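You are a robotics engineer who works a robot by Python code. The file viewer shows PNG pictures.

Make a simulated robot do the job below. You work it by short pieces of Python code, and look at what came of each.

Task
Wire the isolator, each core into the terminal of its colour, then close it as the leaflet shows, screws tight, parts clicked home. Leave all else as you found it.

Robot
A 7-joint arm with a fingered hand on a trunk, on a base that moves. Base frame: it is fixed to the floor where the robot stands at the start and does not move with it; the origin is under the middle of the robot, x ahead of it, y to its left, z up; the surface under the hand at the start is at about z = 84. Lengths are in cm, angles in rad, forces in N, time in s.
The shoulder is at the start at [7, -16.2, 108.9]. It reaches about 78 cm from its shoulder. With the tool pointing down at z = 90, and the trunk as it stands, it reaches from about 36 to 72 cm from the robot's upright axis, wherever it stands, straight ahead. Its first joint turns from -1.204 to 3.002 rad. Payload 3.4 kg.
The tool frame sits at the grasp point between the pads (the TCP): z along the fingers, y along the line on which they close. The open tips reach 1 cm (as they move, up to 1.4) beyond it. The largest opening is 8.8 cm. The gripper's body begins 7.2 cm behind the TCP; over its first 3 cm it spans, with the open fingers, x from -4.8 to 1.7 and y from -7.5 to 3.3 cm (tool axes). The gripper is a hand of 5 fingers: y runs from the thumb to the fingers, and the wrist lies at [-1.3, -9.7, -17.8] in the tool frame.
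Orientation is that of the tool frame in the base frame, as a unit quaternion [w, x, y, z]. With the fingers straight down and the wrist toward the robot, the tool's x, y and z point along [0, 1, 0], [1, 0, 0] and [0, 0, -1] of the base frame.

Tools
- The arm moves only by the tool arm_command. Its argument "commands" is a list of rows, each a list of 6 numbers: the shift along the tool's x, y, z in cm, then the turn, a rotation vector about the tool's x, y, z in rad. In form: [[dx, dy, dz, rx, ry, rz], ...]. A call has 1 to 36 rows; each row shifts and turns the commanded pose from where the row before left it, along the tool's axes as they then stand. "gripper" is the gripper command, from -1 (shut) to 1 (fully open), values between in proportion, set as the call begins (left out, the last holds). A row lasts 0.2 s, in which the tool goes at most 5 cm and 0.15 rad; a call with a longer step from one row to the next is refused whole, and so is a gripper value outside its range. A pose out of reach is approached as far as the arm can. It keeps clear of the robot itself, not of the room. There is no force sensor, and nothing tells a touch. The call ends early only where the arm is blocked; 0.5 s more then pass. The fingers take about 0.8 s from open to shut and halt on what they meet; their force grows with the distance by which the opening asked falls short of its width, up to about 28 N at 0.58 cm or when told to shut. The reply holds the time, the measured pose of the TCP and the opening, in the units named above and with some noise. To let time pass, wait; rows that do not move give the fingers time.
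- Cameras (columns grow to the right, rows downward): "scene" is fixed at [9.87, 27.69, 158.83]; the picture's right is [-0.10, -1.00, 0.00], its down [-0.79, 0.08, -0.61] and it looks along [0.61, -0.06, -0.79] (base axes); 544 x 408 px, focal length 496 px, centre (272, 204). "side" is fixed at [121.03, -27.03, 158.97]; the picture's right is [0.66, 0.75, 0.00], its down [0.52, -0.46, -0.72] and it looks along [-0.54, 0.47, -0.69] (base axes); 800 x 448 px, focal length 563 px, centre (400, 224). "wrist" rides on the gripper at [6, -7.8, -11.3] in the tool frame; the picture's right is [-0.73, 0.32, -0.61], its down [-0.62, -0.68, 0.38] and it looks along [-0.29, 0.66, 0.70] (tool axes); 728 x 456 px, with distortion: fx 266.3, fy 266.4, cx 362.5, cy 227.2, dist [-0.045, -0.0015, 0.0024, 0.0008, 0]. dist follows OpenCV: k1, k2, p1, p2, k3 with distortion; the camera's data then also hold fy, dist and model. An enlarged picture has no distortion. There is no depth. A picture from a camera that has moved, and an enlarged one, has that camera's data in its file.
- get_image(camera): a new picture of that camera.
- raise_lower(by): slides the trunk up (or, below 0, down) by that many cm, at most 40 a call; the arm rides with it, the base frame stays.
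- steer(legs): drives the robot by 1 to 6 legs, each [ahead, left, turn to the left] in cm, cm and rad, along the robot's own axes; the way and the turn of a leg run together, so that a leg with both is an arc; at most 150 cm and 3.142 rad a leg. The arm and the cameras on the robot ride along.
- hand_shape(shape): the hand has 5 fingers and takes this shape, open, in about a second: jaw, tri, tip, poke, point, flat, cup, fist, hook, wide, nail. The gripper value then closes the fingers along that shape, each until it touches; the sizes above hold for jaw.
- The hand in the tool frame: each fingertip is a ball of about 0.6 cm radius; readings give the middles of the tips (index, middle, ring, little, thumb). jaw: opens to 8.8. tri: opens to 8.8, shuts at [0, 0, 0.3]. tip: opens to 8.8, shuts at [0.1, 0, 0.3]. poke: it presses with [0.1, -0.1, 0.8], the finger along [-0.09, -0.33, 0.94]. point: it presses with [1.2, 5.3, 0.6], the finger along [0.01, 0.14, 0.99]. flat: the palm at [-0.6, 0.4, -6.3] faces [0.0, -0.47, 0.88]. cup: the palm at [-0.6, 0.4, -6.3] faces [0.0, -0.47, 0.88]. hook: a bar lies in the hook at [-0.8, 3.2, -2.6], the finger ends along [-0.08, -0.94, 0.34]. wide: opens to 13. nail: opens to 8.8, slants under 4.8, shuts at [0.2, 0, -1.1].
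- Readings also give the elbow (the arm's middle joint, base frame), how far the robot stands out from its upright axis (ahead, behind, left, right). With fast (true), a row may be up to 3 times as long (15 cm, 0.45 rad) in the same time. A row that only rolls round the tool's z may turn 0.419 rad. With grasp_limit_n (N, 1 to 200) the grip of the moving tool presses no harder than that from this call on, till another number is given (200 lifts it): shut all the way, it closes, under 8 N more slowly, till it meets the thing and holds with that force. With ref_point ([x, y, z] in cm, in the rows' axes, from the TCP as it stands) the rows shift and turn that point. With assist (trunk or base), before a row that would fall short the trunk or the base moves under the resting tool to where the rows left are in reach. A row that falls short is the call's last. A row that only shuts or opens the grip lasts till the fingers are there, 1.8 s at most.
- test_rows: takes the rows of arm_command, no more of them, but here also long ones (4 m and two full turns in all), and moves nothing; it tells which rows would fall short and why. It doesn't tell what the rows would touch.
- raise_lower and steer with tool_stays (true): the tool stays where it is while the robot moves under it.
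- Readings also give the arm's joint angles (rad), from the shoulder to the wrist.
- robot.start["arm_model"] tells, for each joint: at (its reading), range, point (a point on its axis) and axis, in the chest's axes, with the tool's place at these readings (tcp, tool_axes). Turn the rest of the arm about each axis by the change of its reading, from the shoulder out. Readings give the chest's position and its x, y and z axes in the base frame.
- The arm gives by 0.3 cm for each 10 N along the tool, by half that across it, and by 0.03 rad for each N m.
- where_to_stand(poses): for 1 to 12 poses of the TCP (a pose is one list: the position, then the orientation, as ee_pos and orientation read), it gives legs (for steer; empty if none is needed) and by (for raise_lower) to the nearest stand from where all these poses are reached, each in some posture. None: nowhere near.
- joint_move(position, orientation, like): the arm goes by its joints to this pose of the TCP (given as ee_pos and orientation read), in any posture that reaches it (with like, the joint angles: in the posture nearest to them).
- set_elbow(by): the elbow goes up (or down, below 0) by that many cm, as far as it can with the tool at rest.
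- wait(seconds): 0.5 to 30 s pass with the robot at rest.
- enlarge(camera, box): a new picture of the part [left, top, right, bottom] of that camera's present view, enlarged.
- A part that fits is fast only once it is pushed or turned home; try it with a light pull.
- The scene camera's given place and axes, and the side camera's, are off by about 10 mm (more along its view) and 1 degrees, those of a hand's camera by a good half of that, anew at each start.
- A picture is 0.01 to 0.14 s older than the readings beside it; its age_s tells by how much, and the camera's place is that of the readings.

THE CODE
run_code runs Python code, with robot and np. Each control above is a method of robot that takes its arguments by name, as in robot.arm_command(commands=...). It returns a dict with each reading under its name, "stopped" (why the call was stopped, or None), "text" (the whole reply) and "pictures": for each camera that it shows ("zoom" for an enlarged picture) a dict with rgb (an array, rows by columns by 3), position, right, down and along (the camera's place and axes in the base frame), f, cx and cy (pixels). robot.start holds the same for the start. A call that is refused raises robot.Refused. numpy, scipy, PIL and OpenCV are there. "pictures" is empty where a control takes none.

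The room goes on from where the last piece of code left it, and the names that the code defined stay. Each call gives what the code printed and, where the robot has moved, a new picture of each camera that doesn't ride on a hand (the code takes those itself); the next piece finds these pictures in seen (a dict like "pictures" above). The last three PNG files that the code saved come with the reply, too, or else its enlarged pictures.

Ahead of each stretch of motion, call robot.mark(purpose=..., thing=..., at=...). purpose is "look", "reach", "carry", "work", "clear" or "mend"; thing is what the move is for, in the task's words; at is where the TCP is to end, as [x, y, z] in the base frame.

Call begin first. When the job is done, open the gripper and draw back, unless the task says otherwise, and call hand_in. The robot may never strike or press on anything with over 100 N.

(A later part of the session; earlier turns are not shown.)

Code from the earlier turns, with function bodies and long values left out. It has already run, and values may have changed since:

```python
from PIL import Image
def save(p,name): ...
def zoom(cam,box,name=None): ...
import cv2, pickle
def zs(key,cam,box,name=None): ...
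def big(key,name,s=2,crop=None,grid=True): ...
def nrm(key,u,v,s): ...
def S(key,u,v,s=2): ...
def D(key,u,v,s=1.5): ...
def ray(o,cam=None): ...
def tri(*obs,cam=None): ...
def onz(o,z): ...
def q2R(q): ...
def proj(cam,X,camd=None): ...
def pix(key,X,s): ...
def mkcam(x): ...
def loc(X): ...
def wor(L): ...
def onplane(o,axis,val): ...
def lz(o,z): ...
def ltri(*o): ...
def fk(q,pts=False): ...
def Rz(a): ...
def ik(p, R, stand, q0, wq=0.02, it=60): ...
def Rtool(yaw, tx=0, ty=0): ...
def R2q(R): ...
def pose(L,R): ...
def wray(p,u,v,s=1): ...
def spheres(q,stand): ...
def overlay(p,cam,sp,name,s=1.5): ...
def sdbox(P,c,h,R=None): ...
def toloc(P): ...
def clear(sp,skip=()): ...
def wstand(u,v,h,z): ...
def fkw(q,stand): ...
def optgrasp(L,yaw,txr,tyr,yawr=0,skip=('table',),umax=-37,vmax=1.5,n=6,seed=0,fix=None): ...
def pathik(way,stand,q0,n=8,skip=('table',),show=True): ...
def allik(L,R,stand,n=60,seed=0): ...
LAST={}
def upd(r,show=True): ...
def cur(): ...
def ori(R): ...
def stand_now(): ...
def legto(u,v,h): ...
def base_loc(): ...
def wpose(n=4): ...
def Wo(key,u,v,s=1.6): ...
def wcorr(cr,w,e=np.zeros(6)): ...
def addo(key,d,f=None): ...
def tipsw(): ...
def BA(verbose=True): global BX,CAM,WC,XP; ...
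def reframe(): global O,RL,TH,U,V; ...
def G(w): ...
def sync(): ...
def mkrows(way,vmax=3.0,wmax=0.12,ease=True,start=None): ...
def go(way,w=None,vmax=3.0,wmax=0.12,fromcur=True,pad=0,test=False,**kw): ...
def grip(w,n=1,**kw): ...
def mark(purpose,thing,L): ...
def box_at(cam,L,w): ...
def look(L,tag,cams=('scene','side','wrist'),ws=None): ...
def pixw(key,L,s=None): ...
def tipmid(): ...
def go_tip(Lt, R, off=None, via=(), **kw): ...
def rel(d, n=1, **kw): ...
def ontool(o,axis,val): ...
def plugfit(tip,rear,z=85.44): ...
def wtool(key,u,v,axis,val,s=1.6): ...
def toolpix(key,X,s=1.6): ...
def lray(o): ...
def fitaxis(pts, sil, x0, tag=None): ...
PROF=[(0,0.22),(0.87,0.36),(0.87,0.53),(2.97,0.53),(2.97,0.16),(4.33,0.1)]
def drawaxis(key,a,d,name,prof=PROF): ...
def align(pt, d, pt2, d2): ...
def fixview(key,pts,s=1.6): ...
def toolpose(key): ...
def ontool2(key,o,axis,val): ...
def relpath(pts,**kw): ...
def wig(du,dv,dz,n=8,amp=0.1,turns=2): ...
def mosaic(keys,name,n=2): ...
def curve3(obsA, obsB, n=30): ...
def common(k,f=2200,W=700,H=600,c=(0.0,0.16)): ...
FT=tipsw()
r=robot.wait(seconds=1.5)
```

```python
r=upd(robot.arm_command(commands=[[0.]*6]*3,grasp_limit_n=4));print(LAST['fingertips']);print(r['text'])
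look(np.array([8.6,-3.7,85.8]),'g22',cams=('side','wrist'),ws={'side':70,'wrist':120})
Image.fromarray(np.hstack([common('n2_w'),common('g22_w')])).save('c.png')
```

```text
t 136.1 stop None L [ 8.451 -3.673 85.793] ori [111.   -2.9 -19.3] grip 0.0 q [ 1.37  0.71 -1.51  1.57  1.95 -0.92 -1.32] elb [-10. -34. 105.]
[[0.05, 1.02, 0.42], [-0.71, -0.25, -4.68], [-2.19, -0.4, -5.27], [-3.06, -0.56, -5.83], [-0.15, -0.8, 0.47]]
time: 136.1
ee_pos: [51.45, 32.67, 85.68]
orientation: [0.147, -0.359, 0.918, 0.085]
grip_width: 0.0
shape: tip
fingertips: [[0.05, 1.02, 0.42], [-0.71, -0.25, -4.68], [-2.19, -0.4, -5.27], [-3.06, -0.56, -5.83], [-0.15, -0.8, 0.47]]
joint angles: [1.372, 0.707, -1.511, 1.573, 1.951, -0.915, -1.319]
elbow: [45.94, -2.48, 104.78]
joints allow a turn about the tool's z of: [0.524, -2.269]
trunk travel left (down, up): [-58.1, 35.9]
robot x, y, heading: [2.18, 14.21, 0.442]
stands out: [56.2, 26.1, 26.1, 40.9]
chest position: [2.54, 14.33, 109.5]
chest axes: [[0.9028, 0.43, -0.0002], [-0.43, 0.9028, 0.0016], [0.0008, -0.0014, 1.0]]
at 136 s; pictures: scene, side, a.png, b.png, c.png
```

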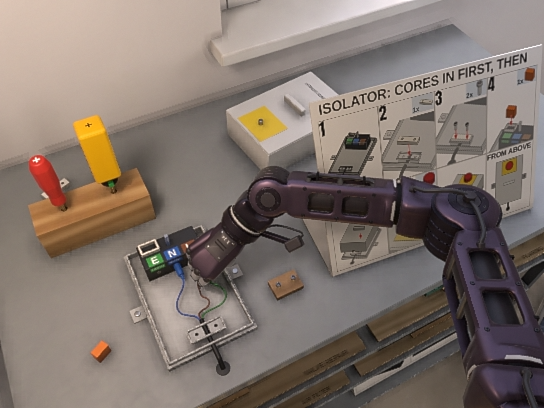

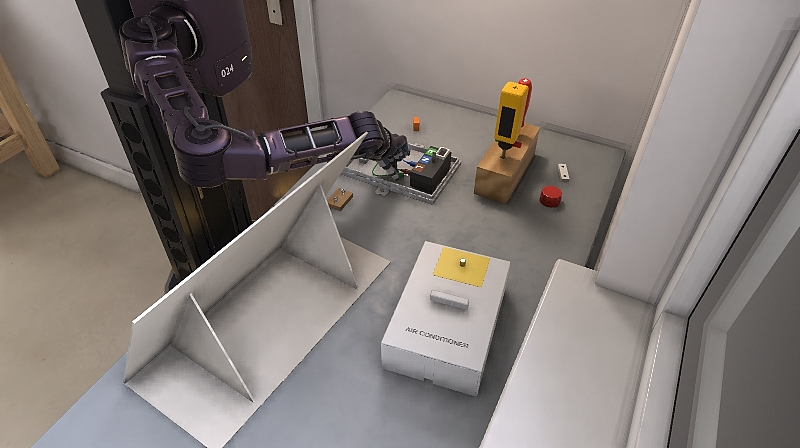

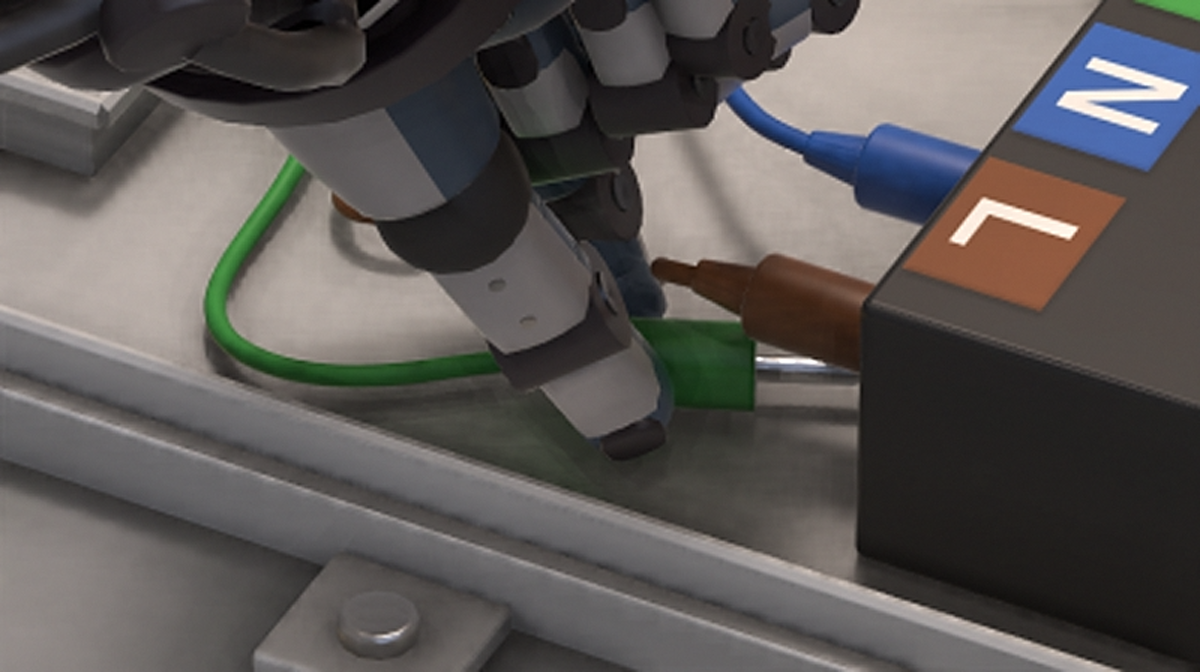

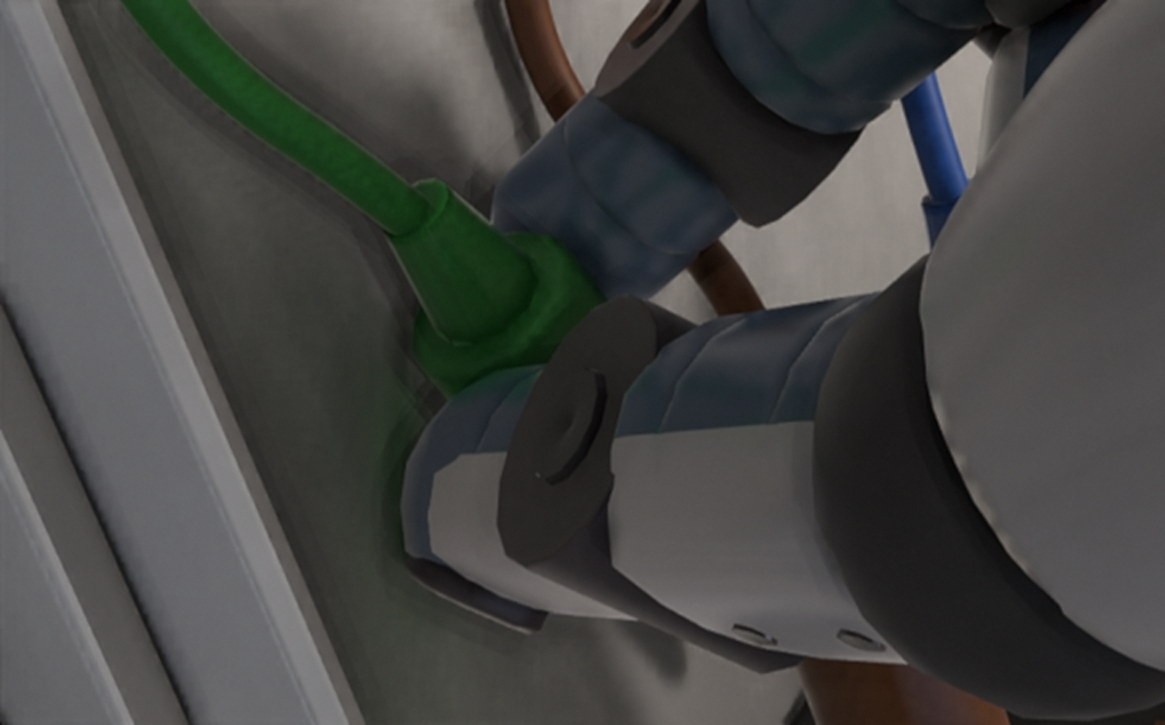

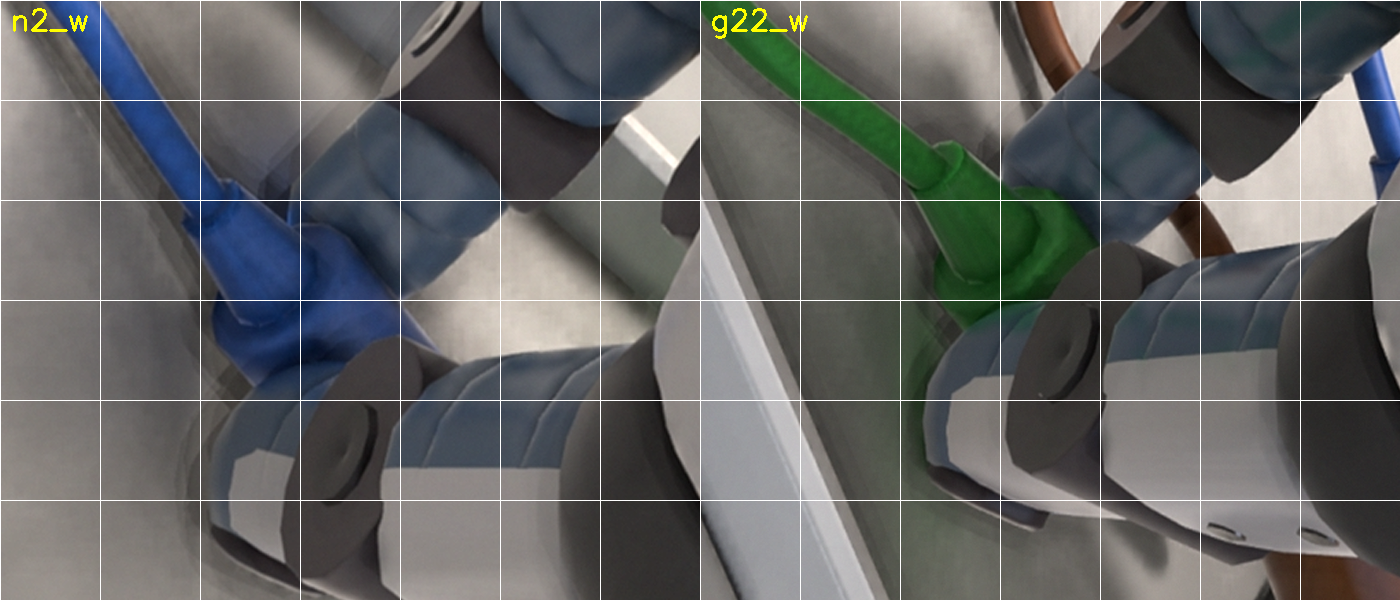

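```python
mark('carry','green core',(9.3,3,86.8))
go([((7.95,-4.0,85.8),Rtool(105,-2.9,-19.2),0.3),((7.45,-4.3,85.8),Rtool(98,-2.9,-19.2),0.3)],vmax=0.3,wmax=0.05)
print(LAST['fingertips'])
look(np.array([8.0,-4.2,85.8]),'g23',cams=('side','wrist'),ws={'side':70,'wrist':120})
Image.fromarray(np.hstack([common('n2_w'),common('g23_w')])).save('c.png')
```

```text
t 138.3 stop None L [ 7.779 -4.154 85.743] ori [ 98.   -2.9 -19.4] grip 0.0 q [ 1.42  0.78 -1.61  1.75  1.73 -0.72 -0.92] elb [-11. -36. 106.]
[[0.05, 1.02, 0.42], [-0.71, -0.25, -4.68], [-2.19, -0.4, -5.27], [-3.06, -0.56, -5.83], [-0.21, -0.72, 0.24]]
at 138 s; pictures: scene, side, a.png, b.png, c.png
```

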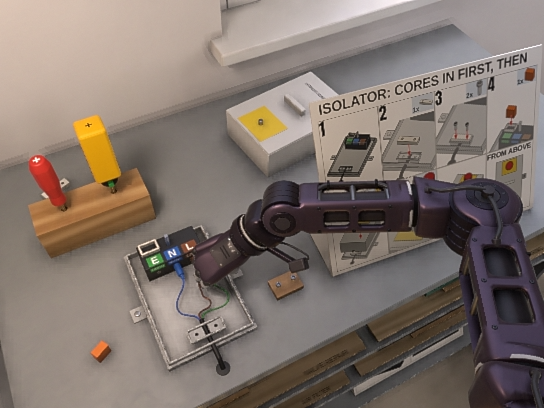

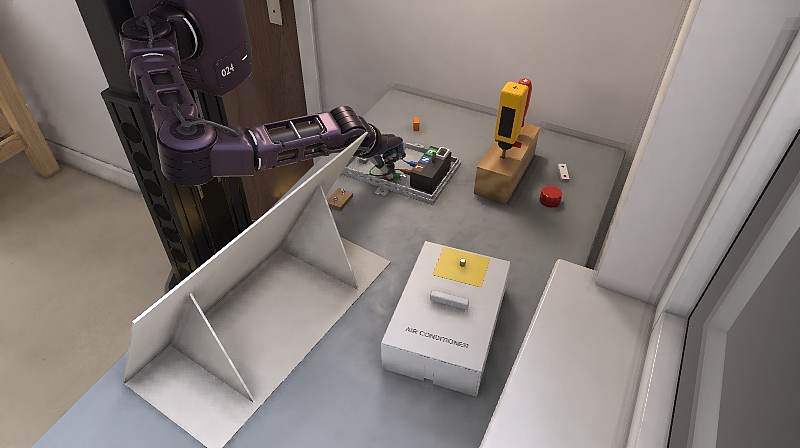

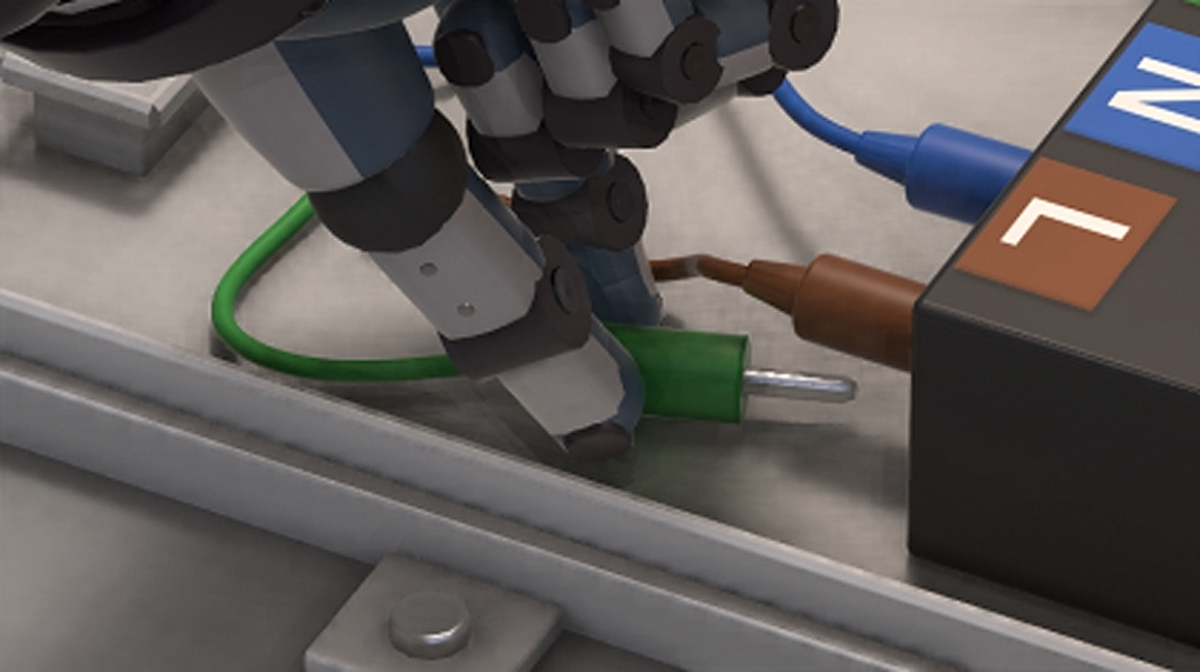

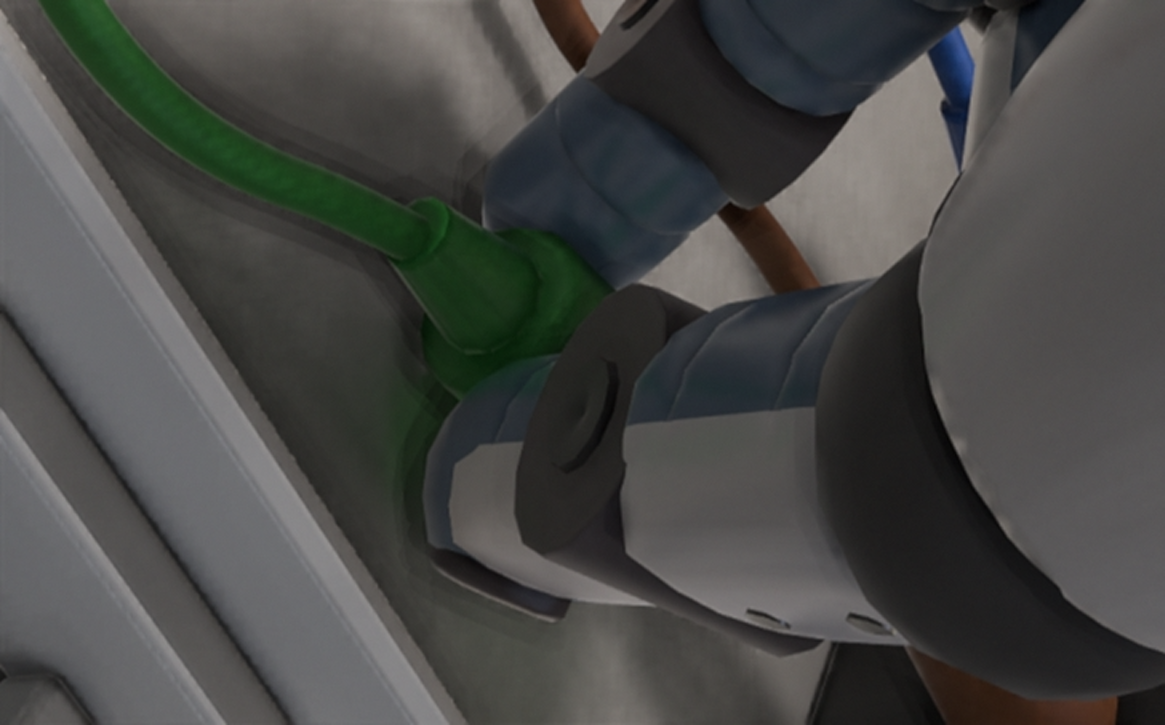

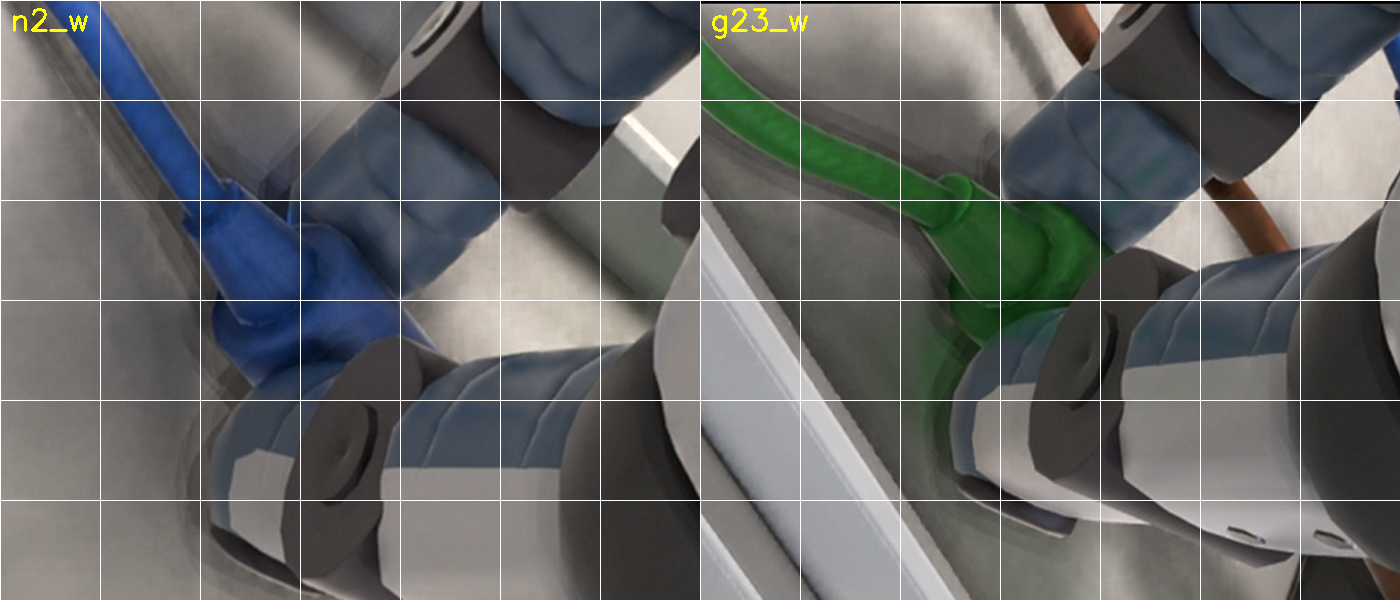

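```python
ks=['n4_w','n5_w','n6_w','n7_w','n8_w','n9_w','b8_w','b9_w','g23_w']
ims=[cv2.resize(common(k),None,fx=.75,fy=.75) for k in ks]
Image.fromarray(np.vstack([np.hstack(ims[i:i+3]) for i in (0,3,6)])).save('a.png')
tp=lz(D('g23_d',856,388),85.44);tl=lz(Wo('g23_w',420,230),85.42);print(tp,tl,np.linalg.norm(tp-tl),np.degrees(np.arctan2(*(tp-tl)[1::-1])))
```

```text
[10.875 -3.01  85.44 ] [ 6.718 -4.423 85.42 ] 4.390768481549596 18.77633187754533
at 138 s; pictures: a.png
```

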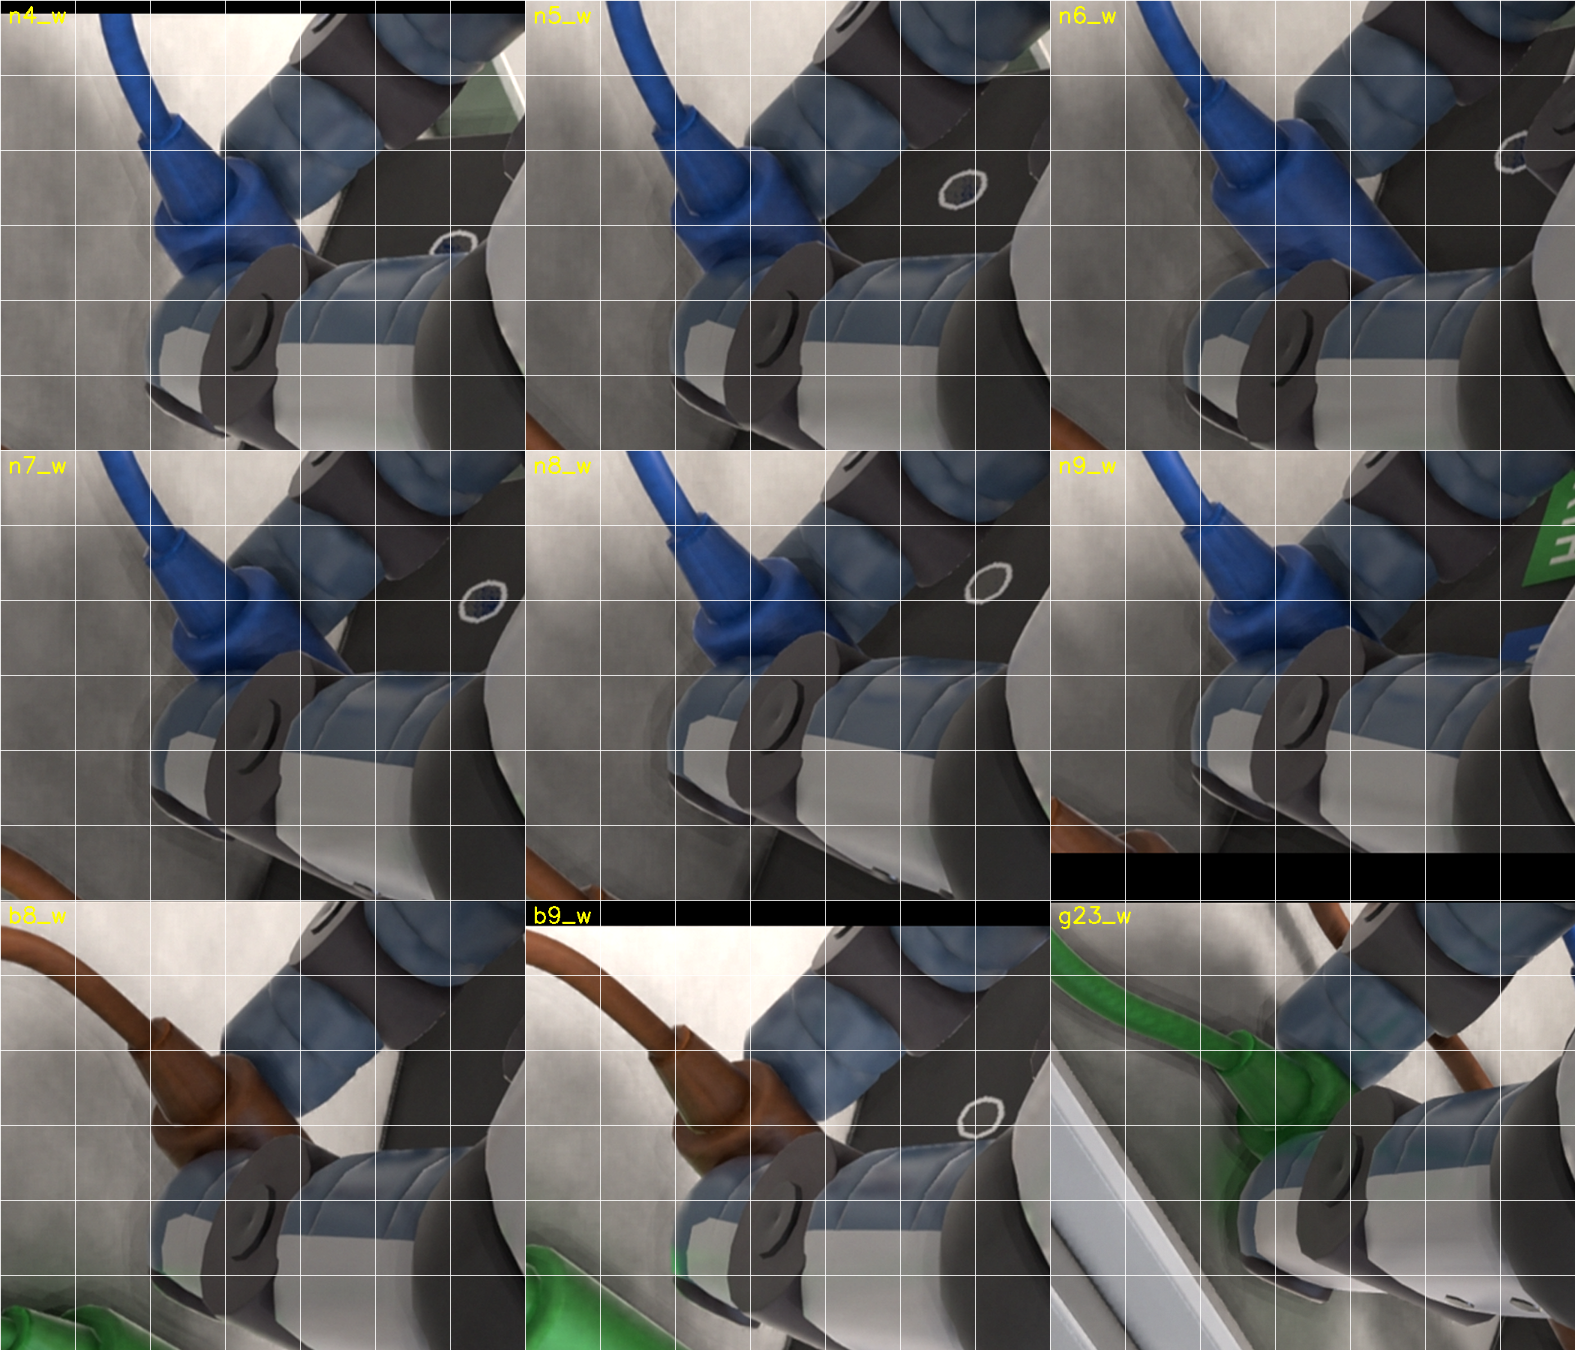

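```python
go([((7.72,-4.2,86.0),Rtool(98,-2.9,-19.2),0.12),((7.0,-4.7,86.2),Rtool(94,-2.9,-19.2),0.25)],vmax=0.25,wmax=0.04)
print(LAST['fingertips'])
look(np.array([7.8,-4.2,86.0]),'g24',cams=('side','wrist'),ws={'side':70,'wrist':120})
```

```text
t 140.6 stop None L [ 6.831 -4.836 85.963] ori [ 94.   -2.9 -19. ] grip 0.0 q [ 1.44  0.82 -1.64  1.83  1.63 -0.7  -0.76] elb [-12. -37. 107.]
[[0.05, 1.02, 0.42], [-0.65, -0.34, -4.53], [-2.13, -0.44, -5.06], [-3.03, -0.62, -5.54], [-0.25, -0.81, 0.48]]
at 141 s; pictures: scene, side, a.png, b.png
```

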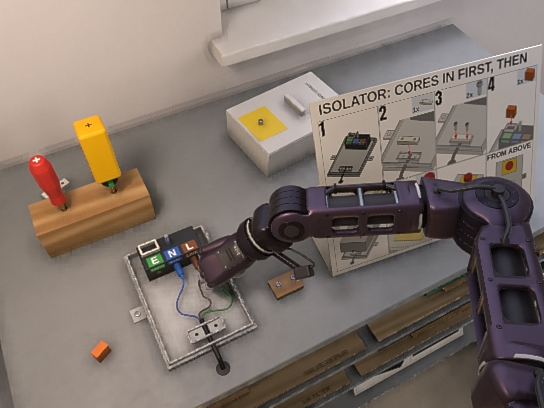

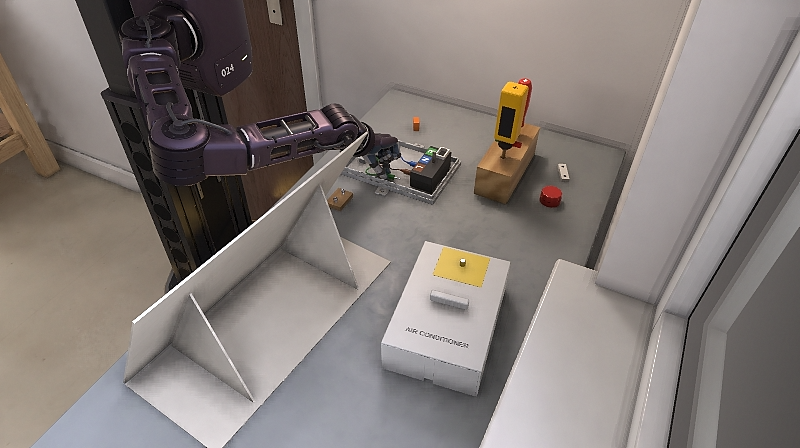

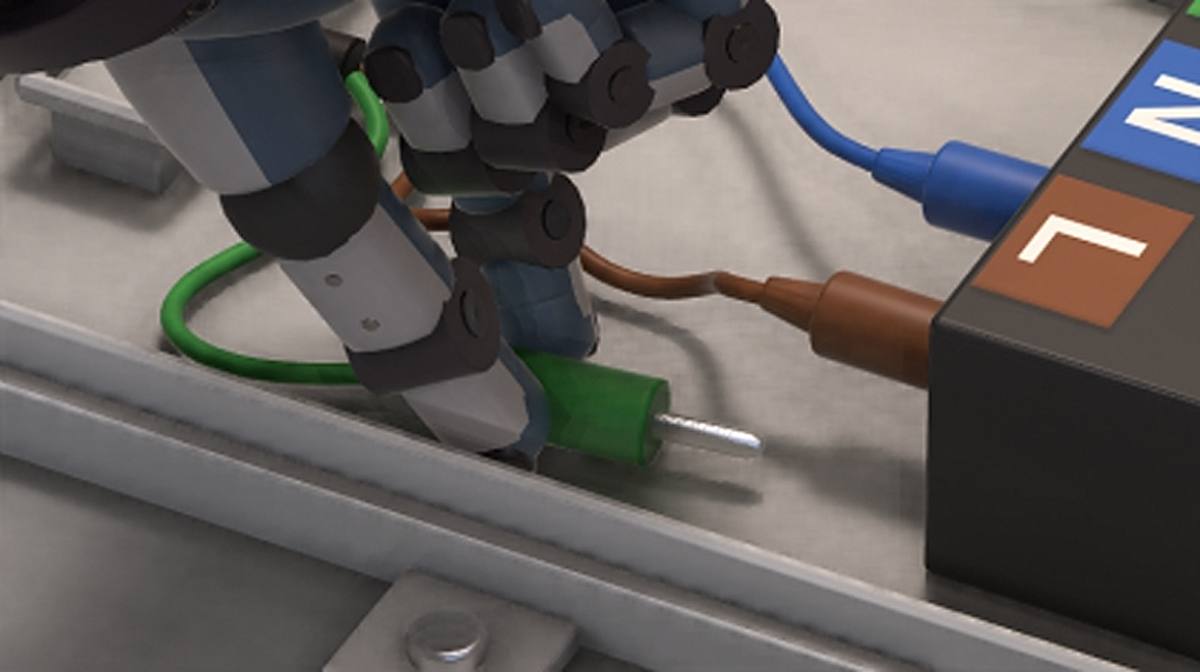

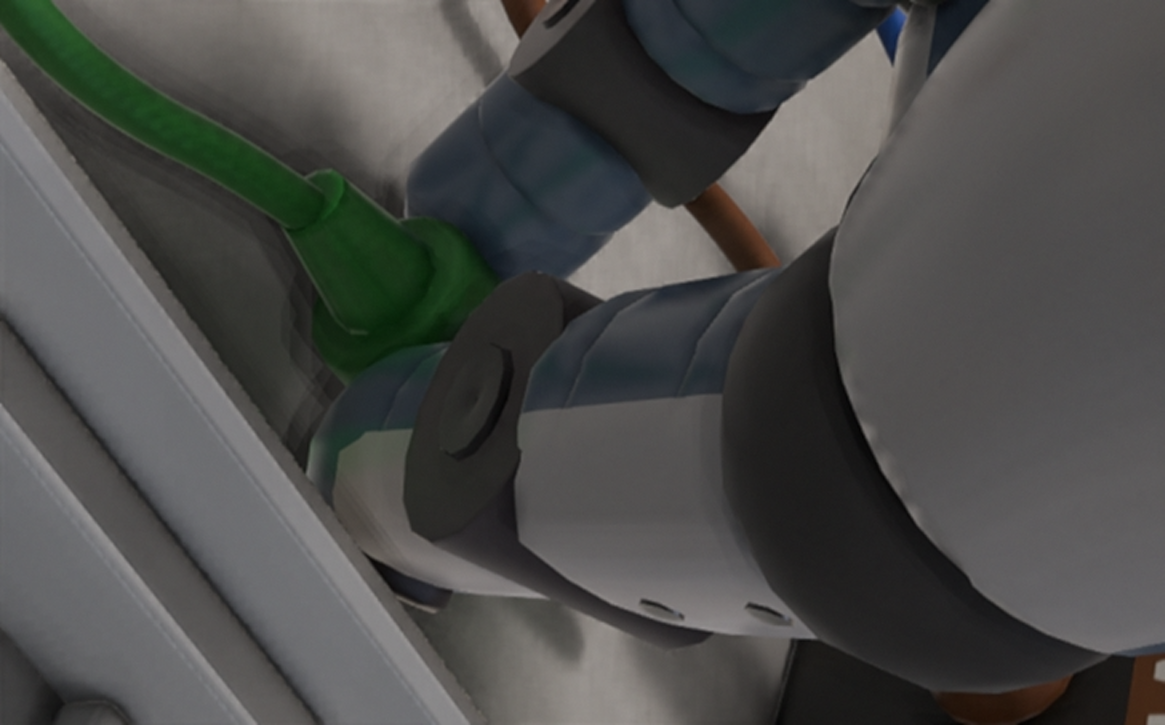

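```python
relpath([(0,0.03,0.15),(0,0.06,0.3),(0.02,0.1,0.5),(0.05,0.15,0.75),(0.08,0.2,1.0)])
print(LAST['fingertips'])
look(np.array([7.8,-4.2,86.5]),'g25',cams=('side','wrist'),ws={'side':70,'wrist':120})
```

```text
t 141.9 stop None L [ 6.982 -4.65  87.103] ori [ 94.   -2.9 -19. ] grip 0.0 q [ 1.46  0.82 -1.63  1.83  1.64 -0.71 -0.75] elb [-12. -37. 107.]
[[0.05, 1.02, 0.42], [-0.65, -0.34, -4.53], [-2.13, -0.44, -5.06], [-3.03, -0.62, -5.54], [-0.32, -0.79, 0.29]]
at 142 s; pictures: scene, side, a.png, b.png
```

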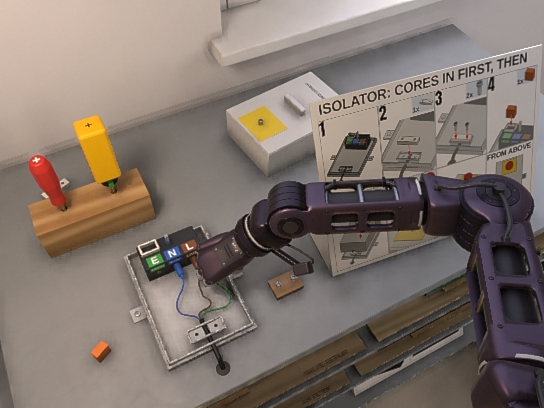

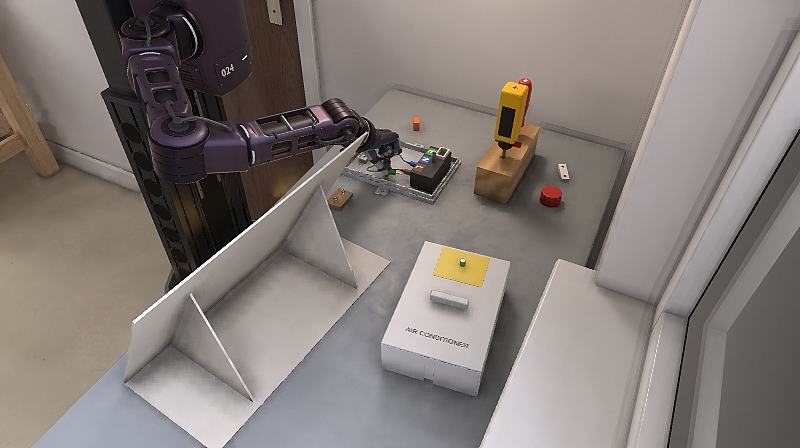

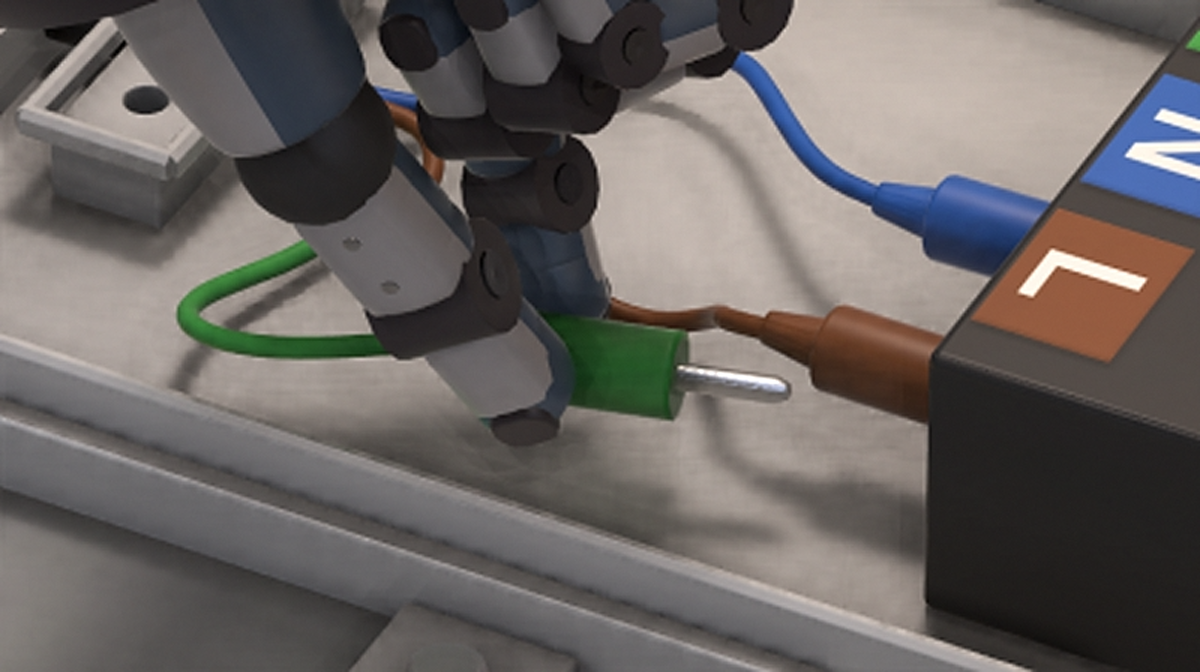

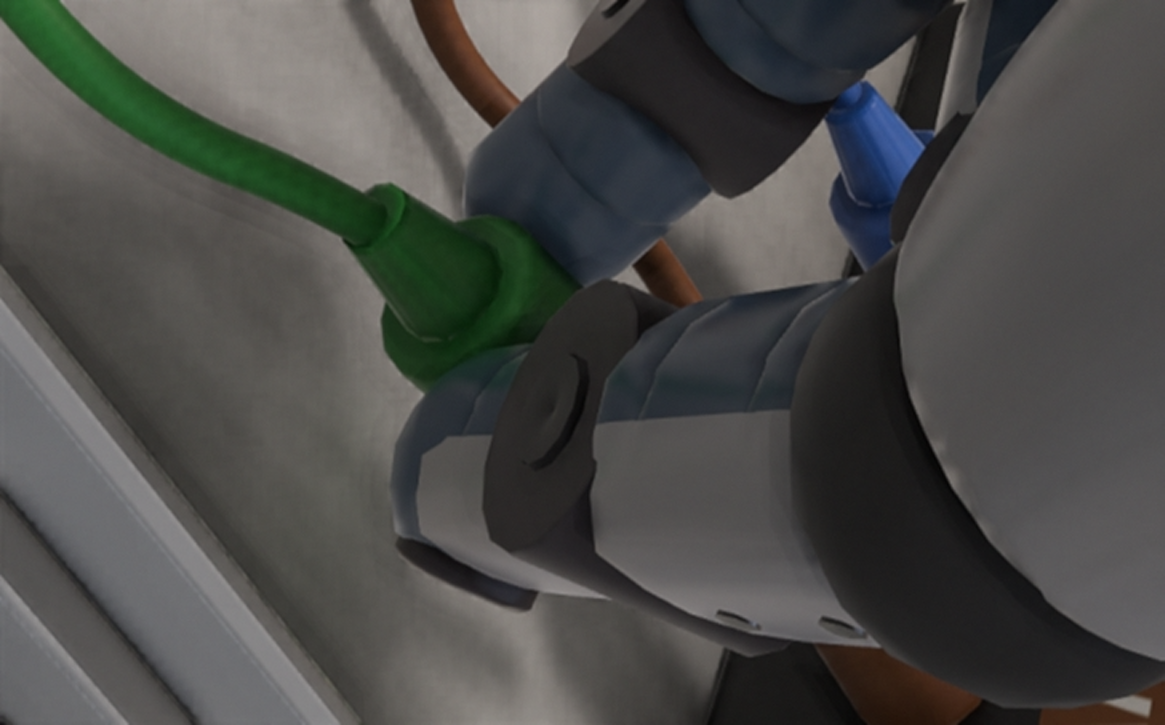

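```python
_=curve3([D('g17_d',*p) for p in [(860,157),(820,130),(780,75),(735,35),(690,38)]],(lambda u,v:S('g14_s',u,v),[(205,415),(207,470),(195,530),(160,600),(130,690),(135,760),(180,815)]))
Rg=Rtool(90,-2.9,-19)
go([((7.0,-4.3,88.1),Rtool(93,-2.9,-19),0.45),((7.2,-1.0,88.35),Rtool(91,-2.9,-19),0.8),((7.6,2.3,88.25),Rg,0.8),((7.85,3.0,87.85),Rg,0.4)],vmax=0.8)
print(LAST['fingertips'])
look(np.array([9.2,3,87.2]),'g26',ws={'side':70,'wrist':130})
```

```text
(array([ 9.202,  0.054, 86.535]), np.float64(0.0))
(array([ 8.358,  0.484, 86.424]), np.float64(0.002))
(array([ 7.117,  1.697, 86.155]), np.float64(0.001))
(array([ 6.013,  2.447, 85.991]), np.float64(0.001))
(array([ 5.237,  2.535, 85.615]), np.float64(0.003))
t 146.0 stop None L [ 7.769  3.044 87.793] ori [ 89.7  -2.6 -18.8] grip 0.0 q [ 1.51  0.59 -1.66  1.77  1.43 -0.71 -0.39] elb [ -8. -31. 108.]
[[0.05, 1.02, 0.42], [-0.65, -0.34, -4.53], [-2.13, -0.44, -5.06], [-3.03, -0.62, -5.54], [-0.22, -0.86, 0.46]]
at 146 s; pictures: scene, side, a.png, b.png, c.png
```

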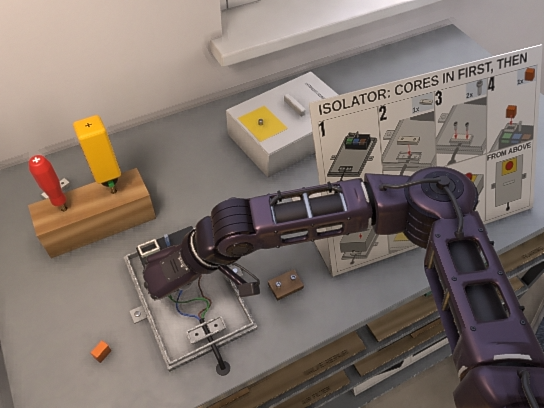

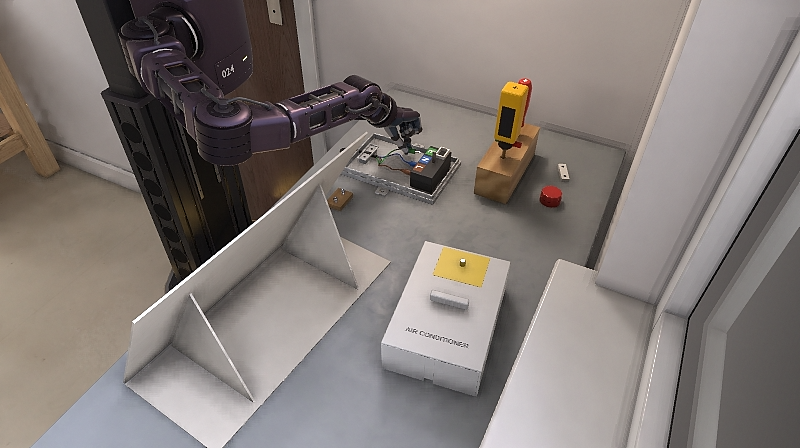

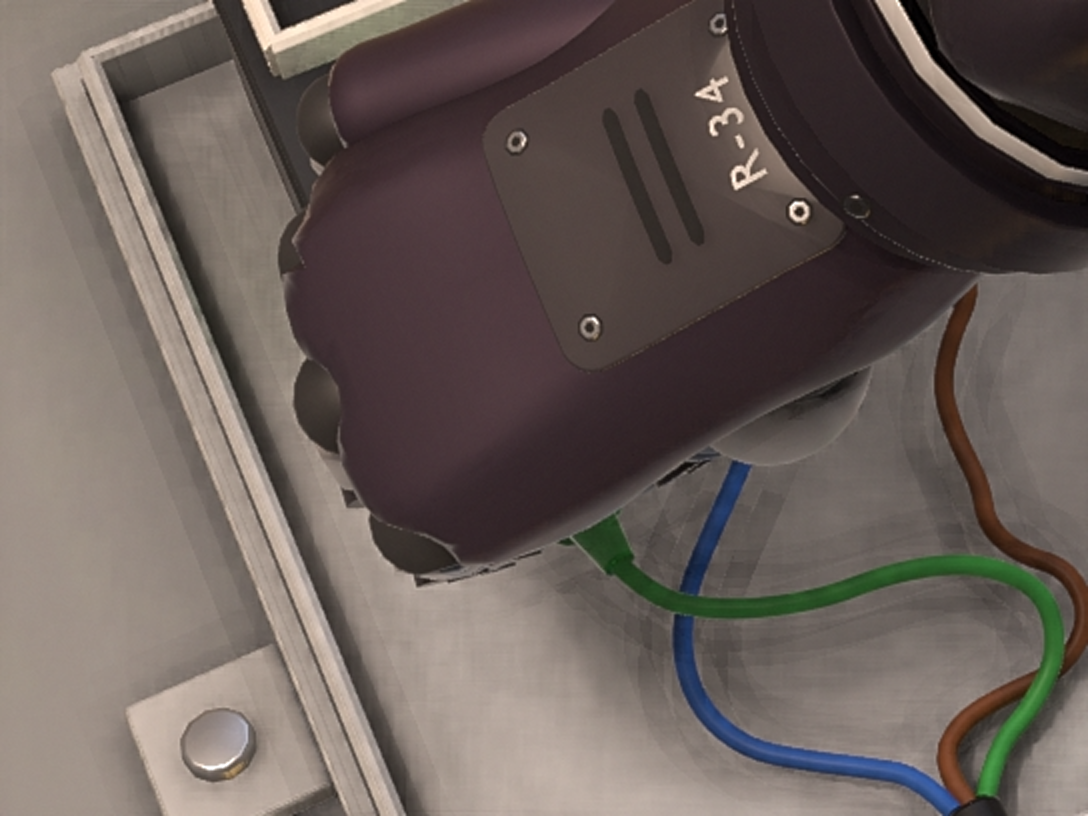

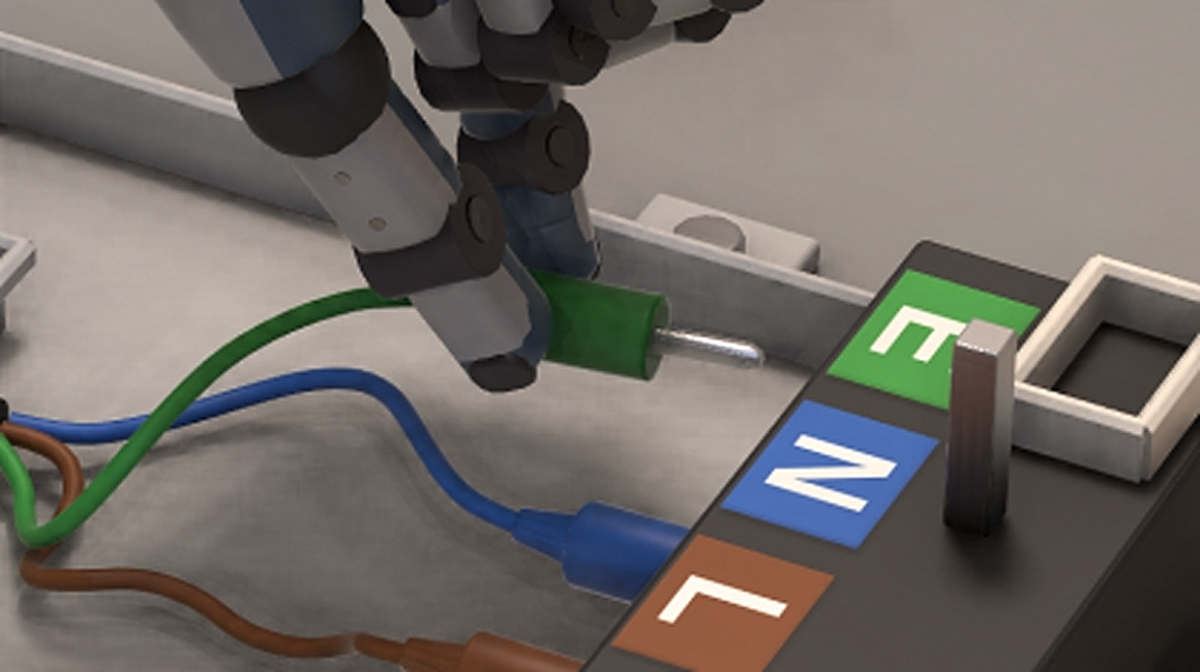

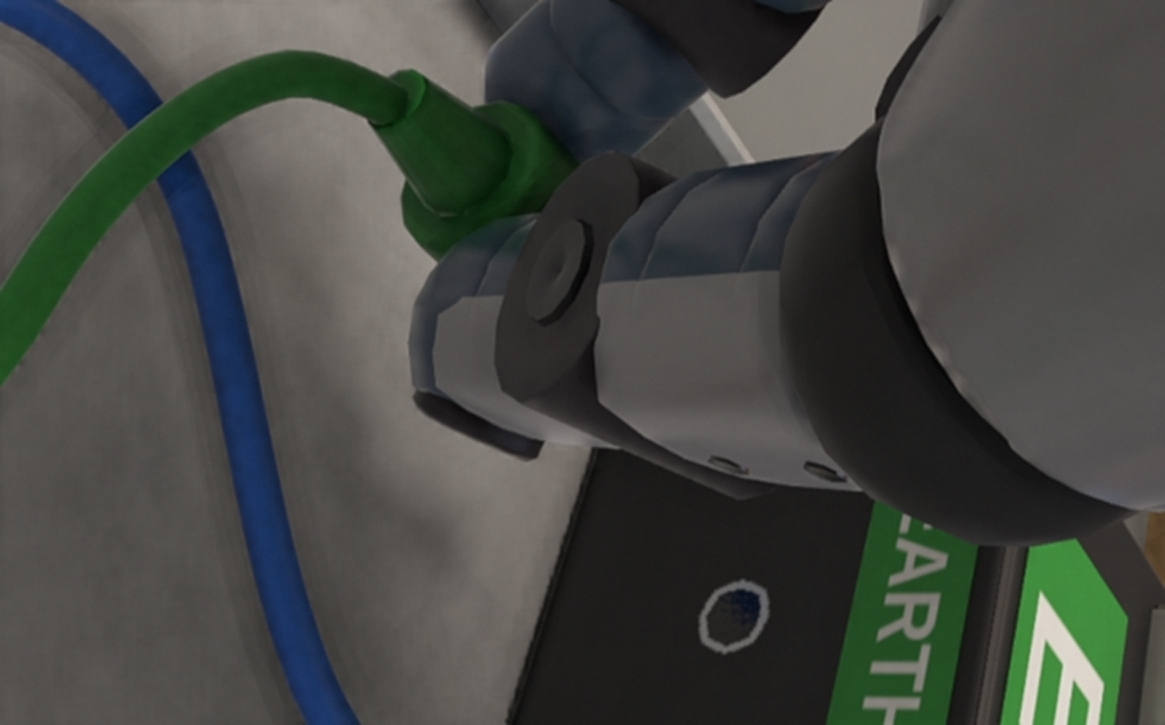

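```python
print('hole',onplane(Wo('g26_w',735,616),0,12.5))
zs('g26b_w','wrist',box_at('wrist',np.array([7.3,3.1,87.4]),62));big('g26b_w','b.png',s=1.6)
zs('g26b_d','side',box_at('side',np.array([9.6,3.1,87.4]),40));big('g26b_d','a.png',s=1.5)
zs('g26b_s','scene',box_at('scene',np.array([7.0,3.1,87.4]),30));big('g26b_s','c.png',s=2)
print(PROF)
```

```text
hole [12.5    3.222 86.568]
[(0, 0.22), (0.87, 0.36), (0.87, 0.53), (2.97, 0.53), (2.97, 0.16), (4.33, 0.1)]
at 146 s; pictures: b.png, a.png, c.png
```

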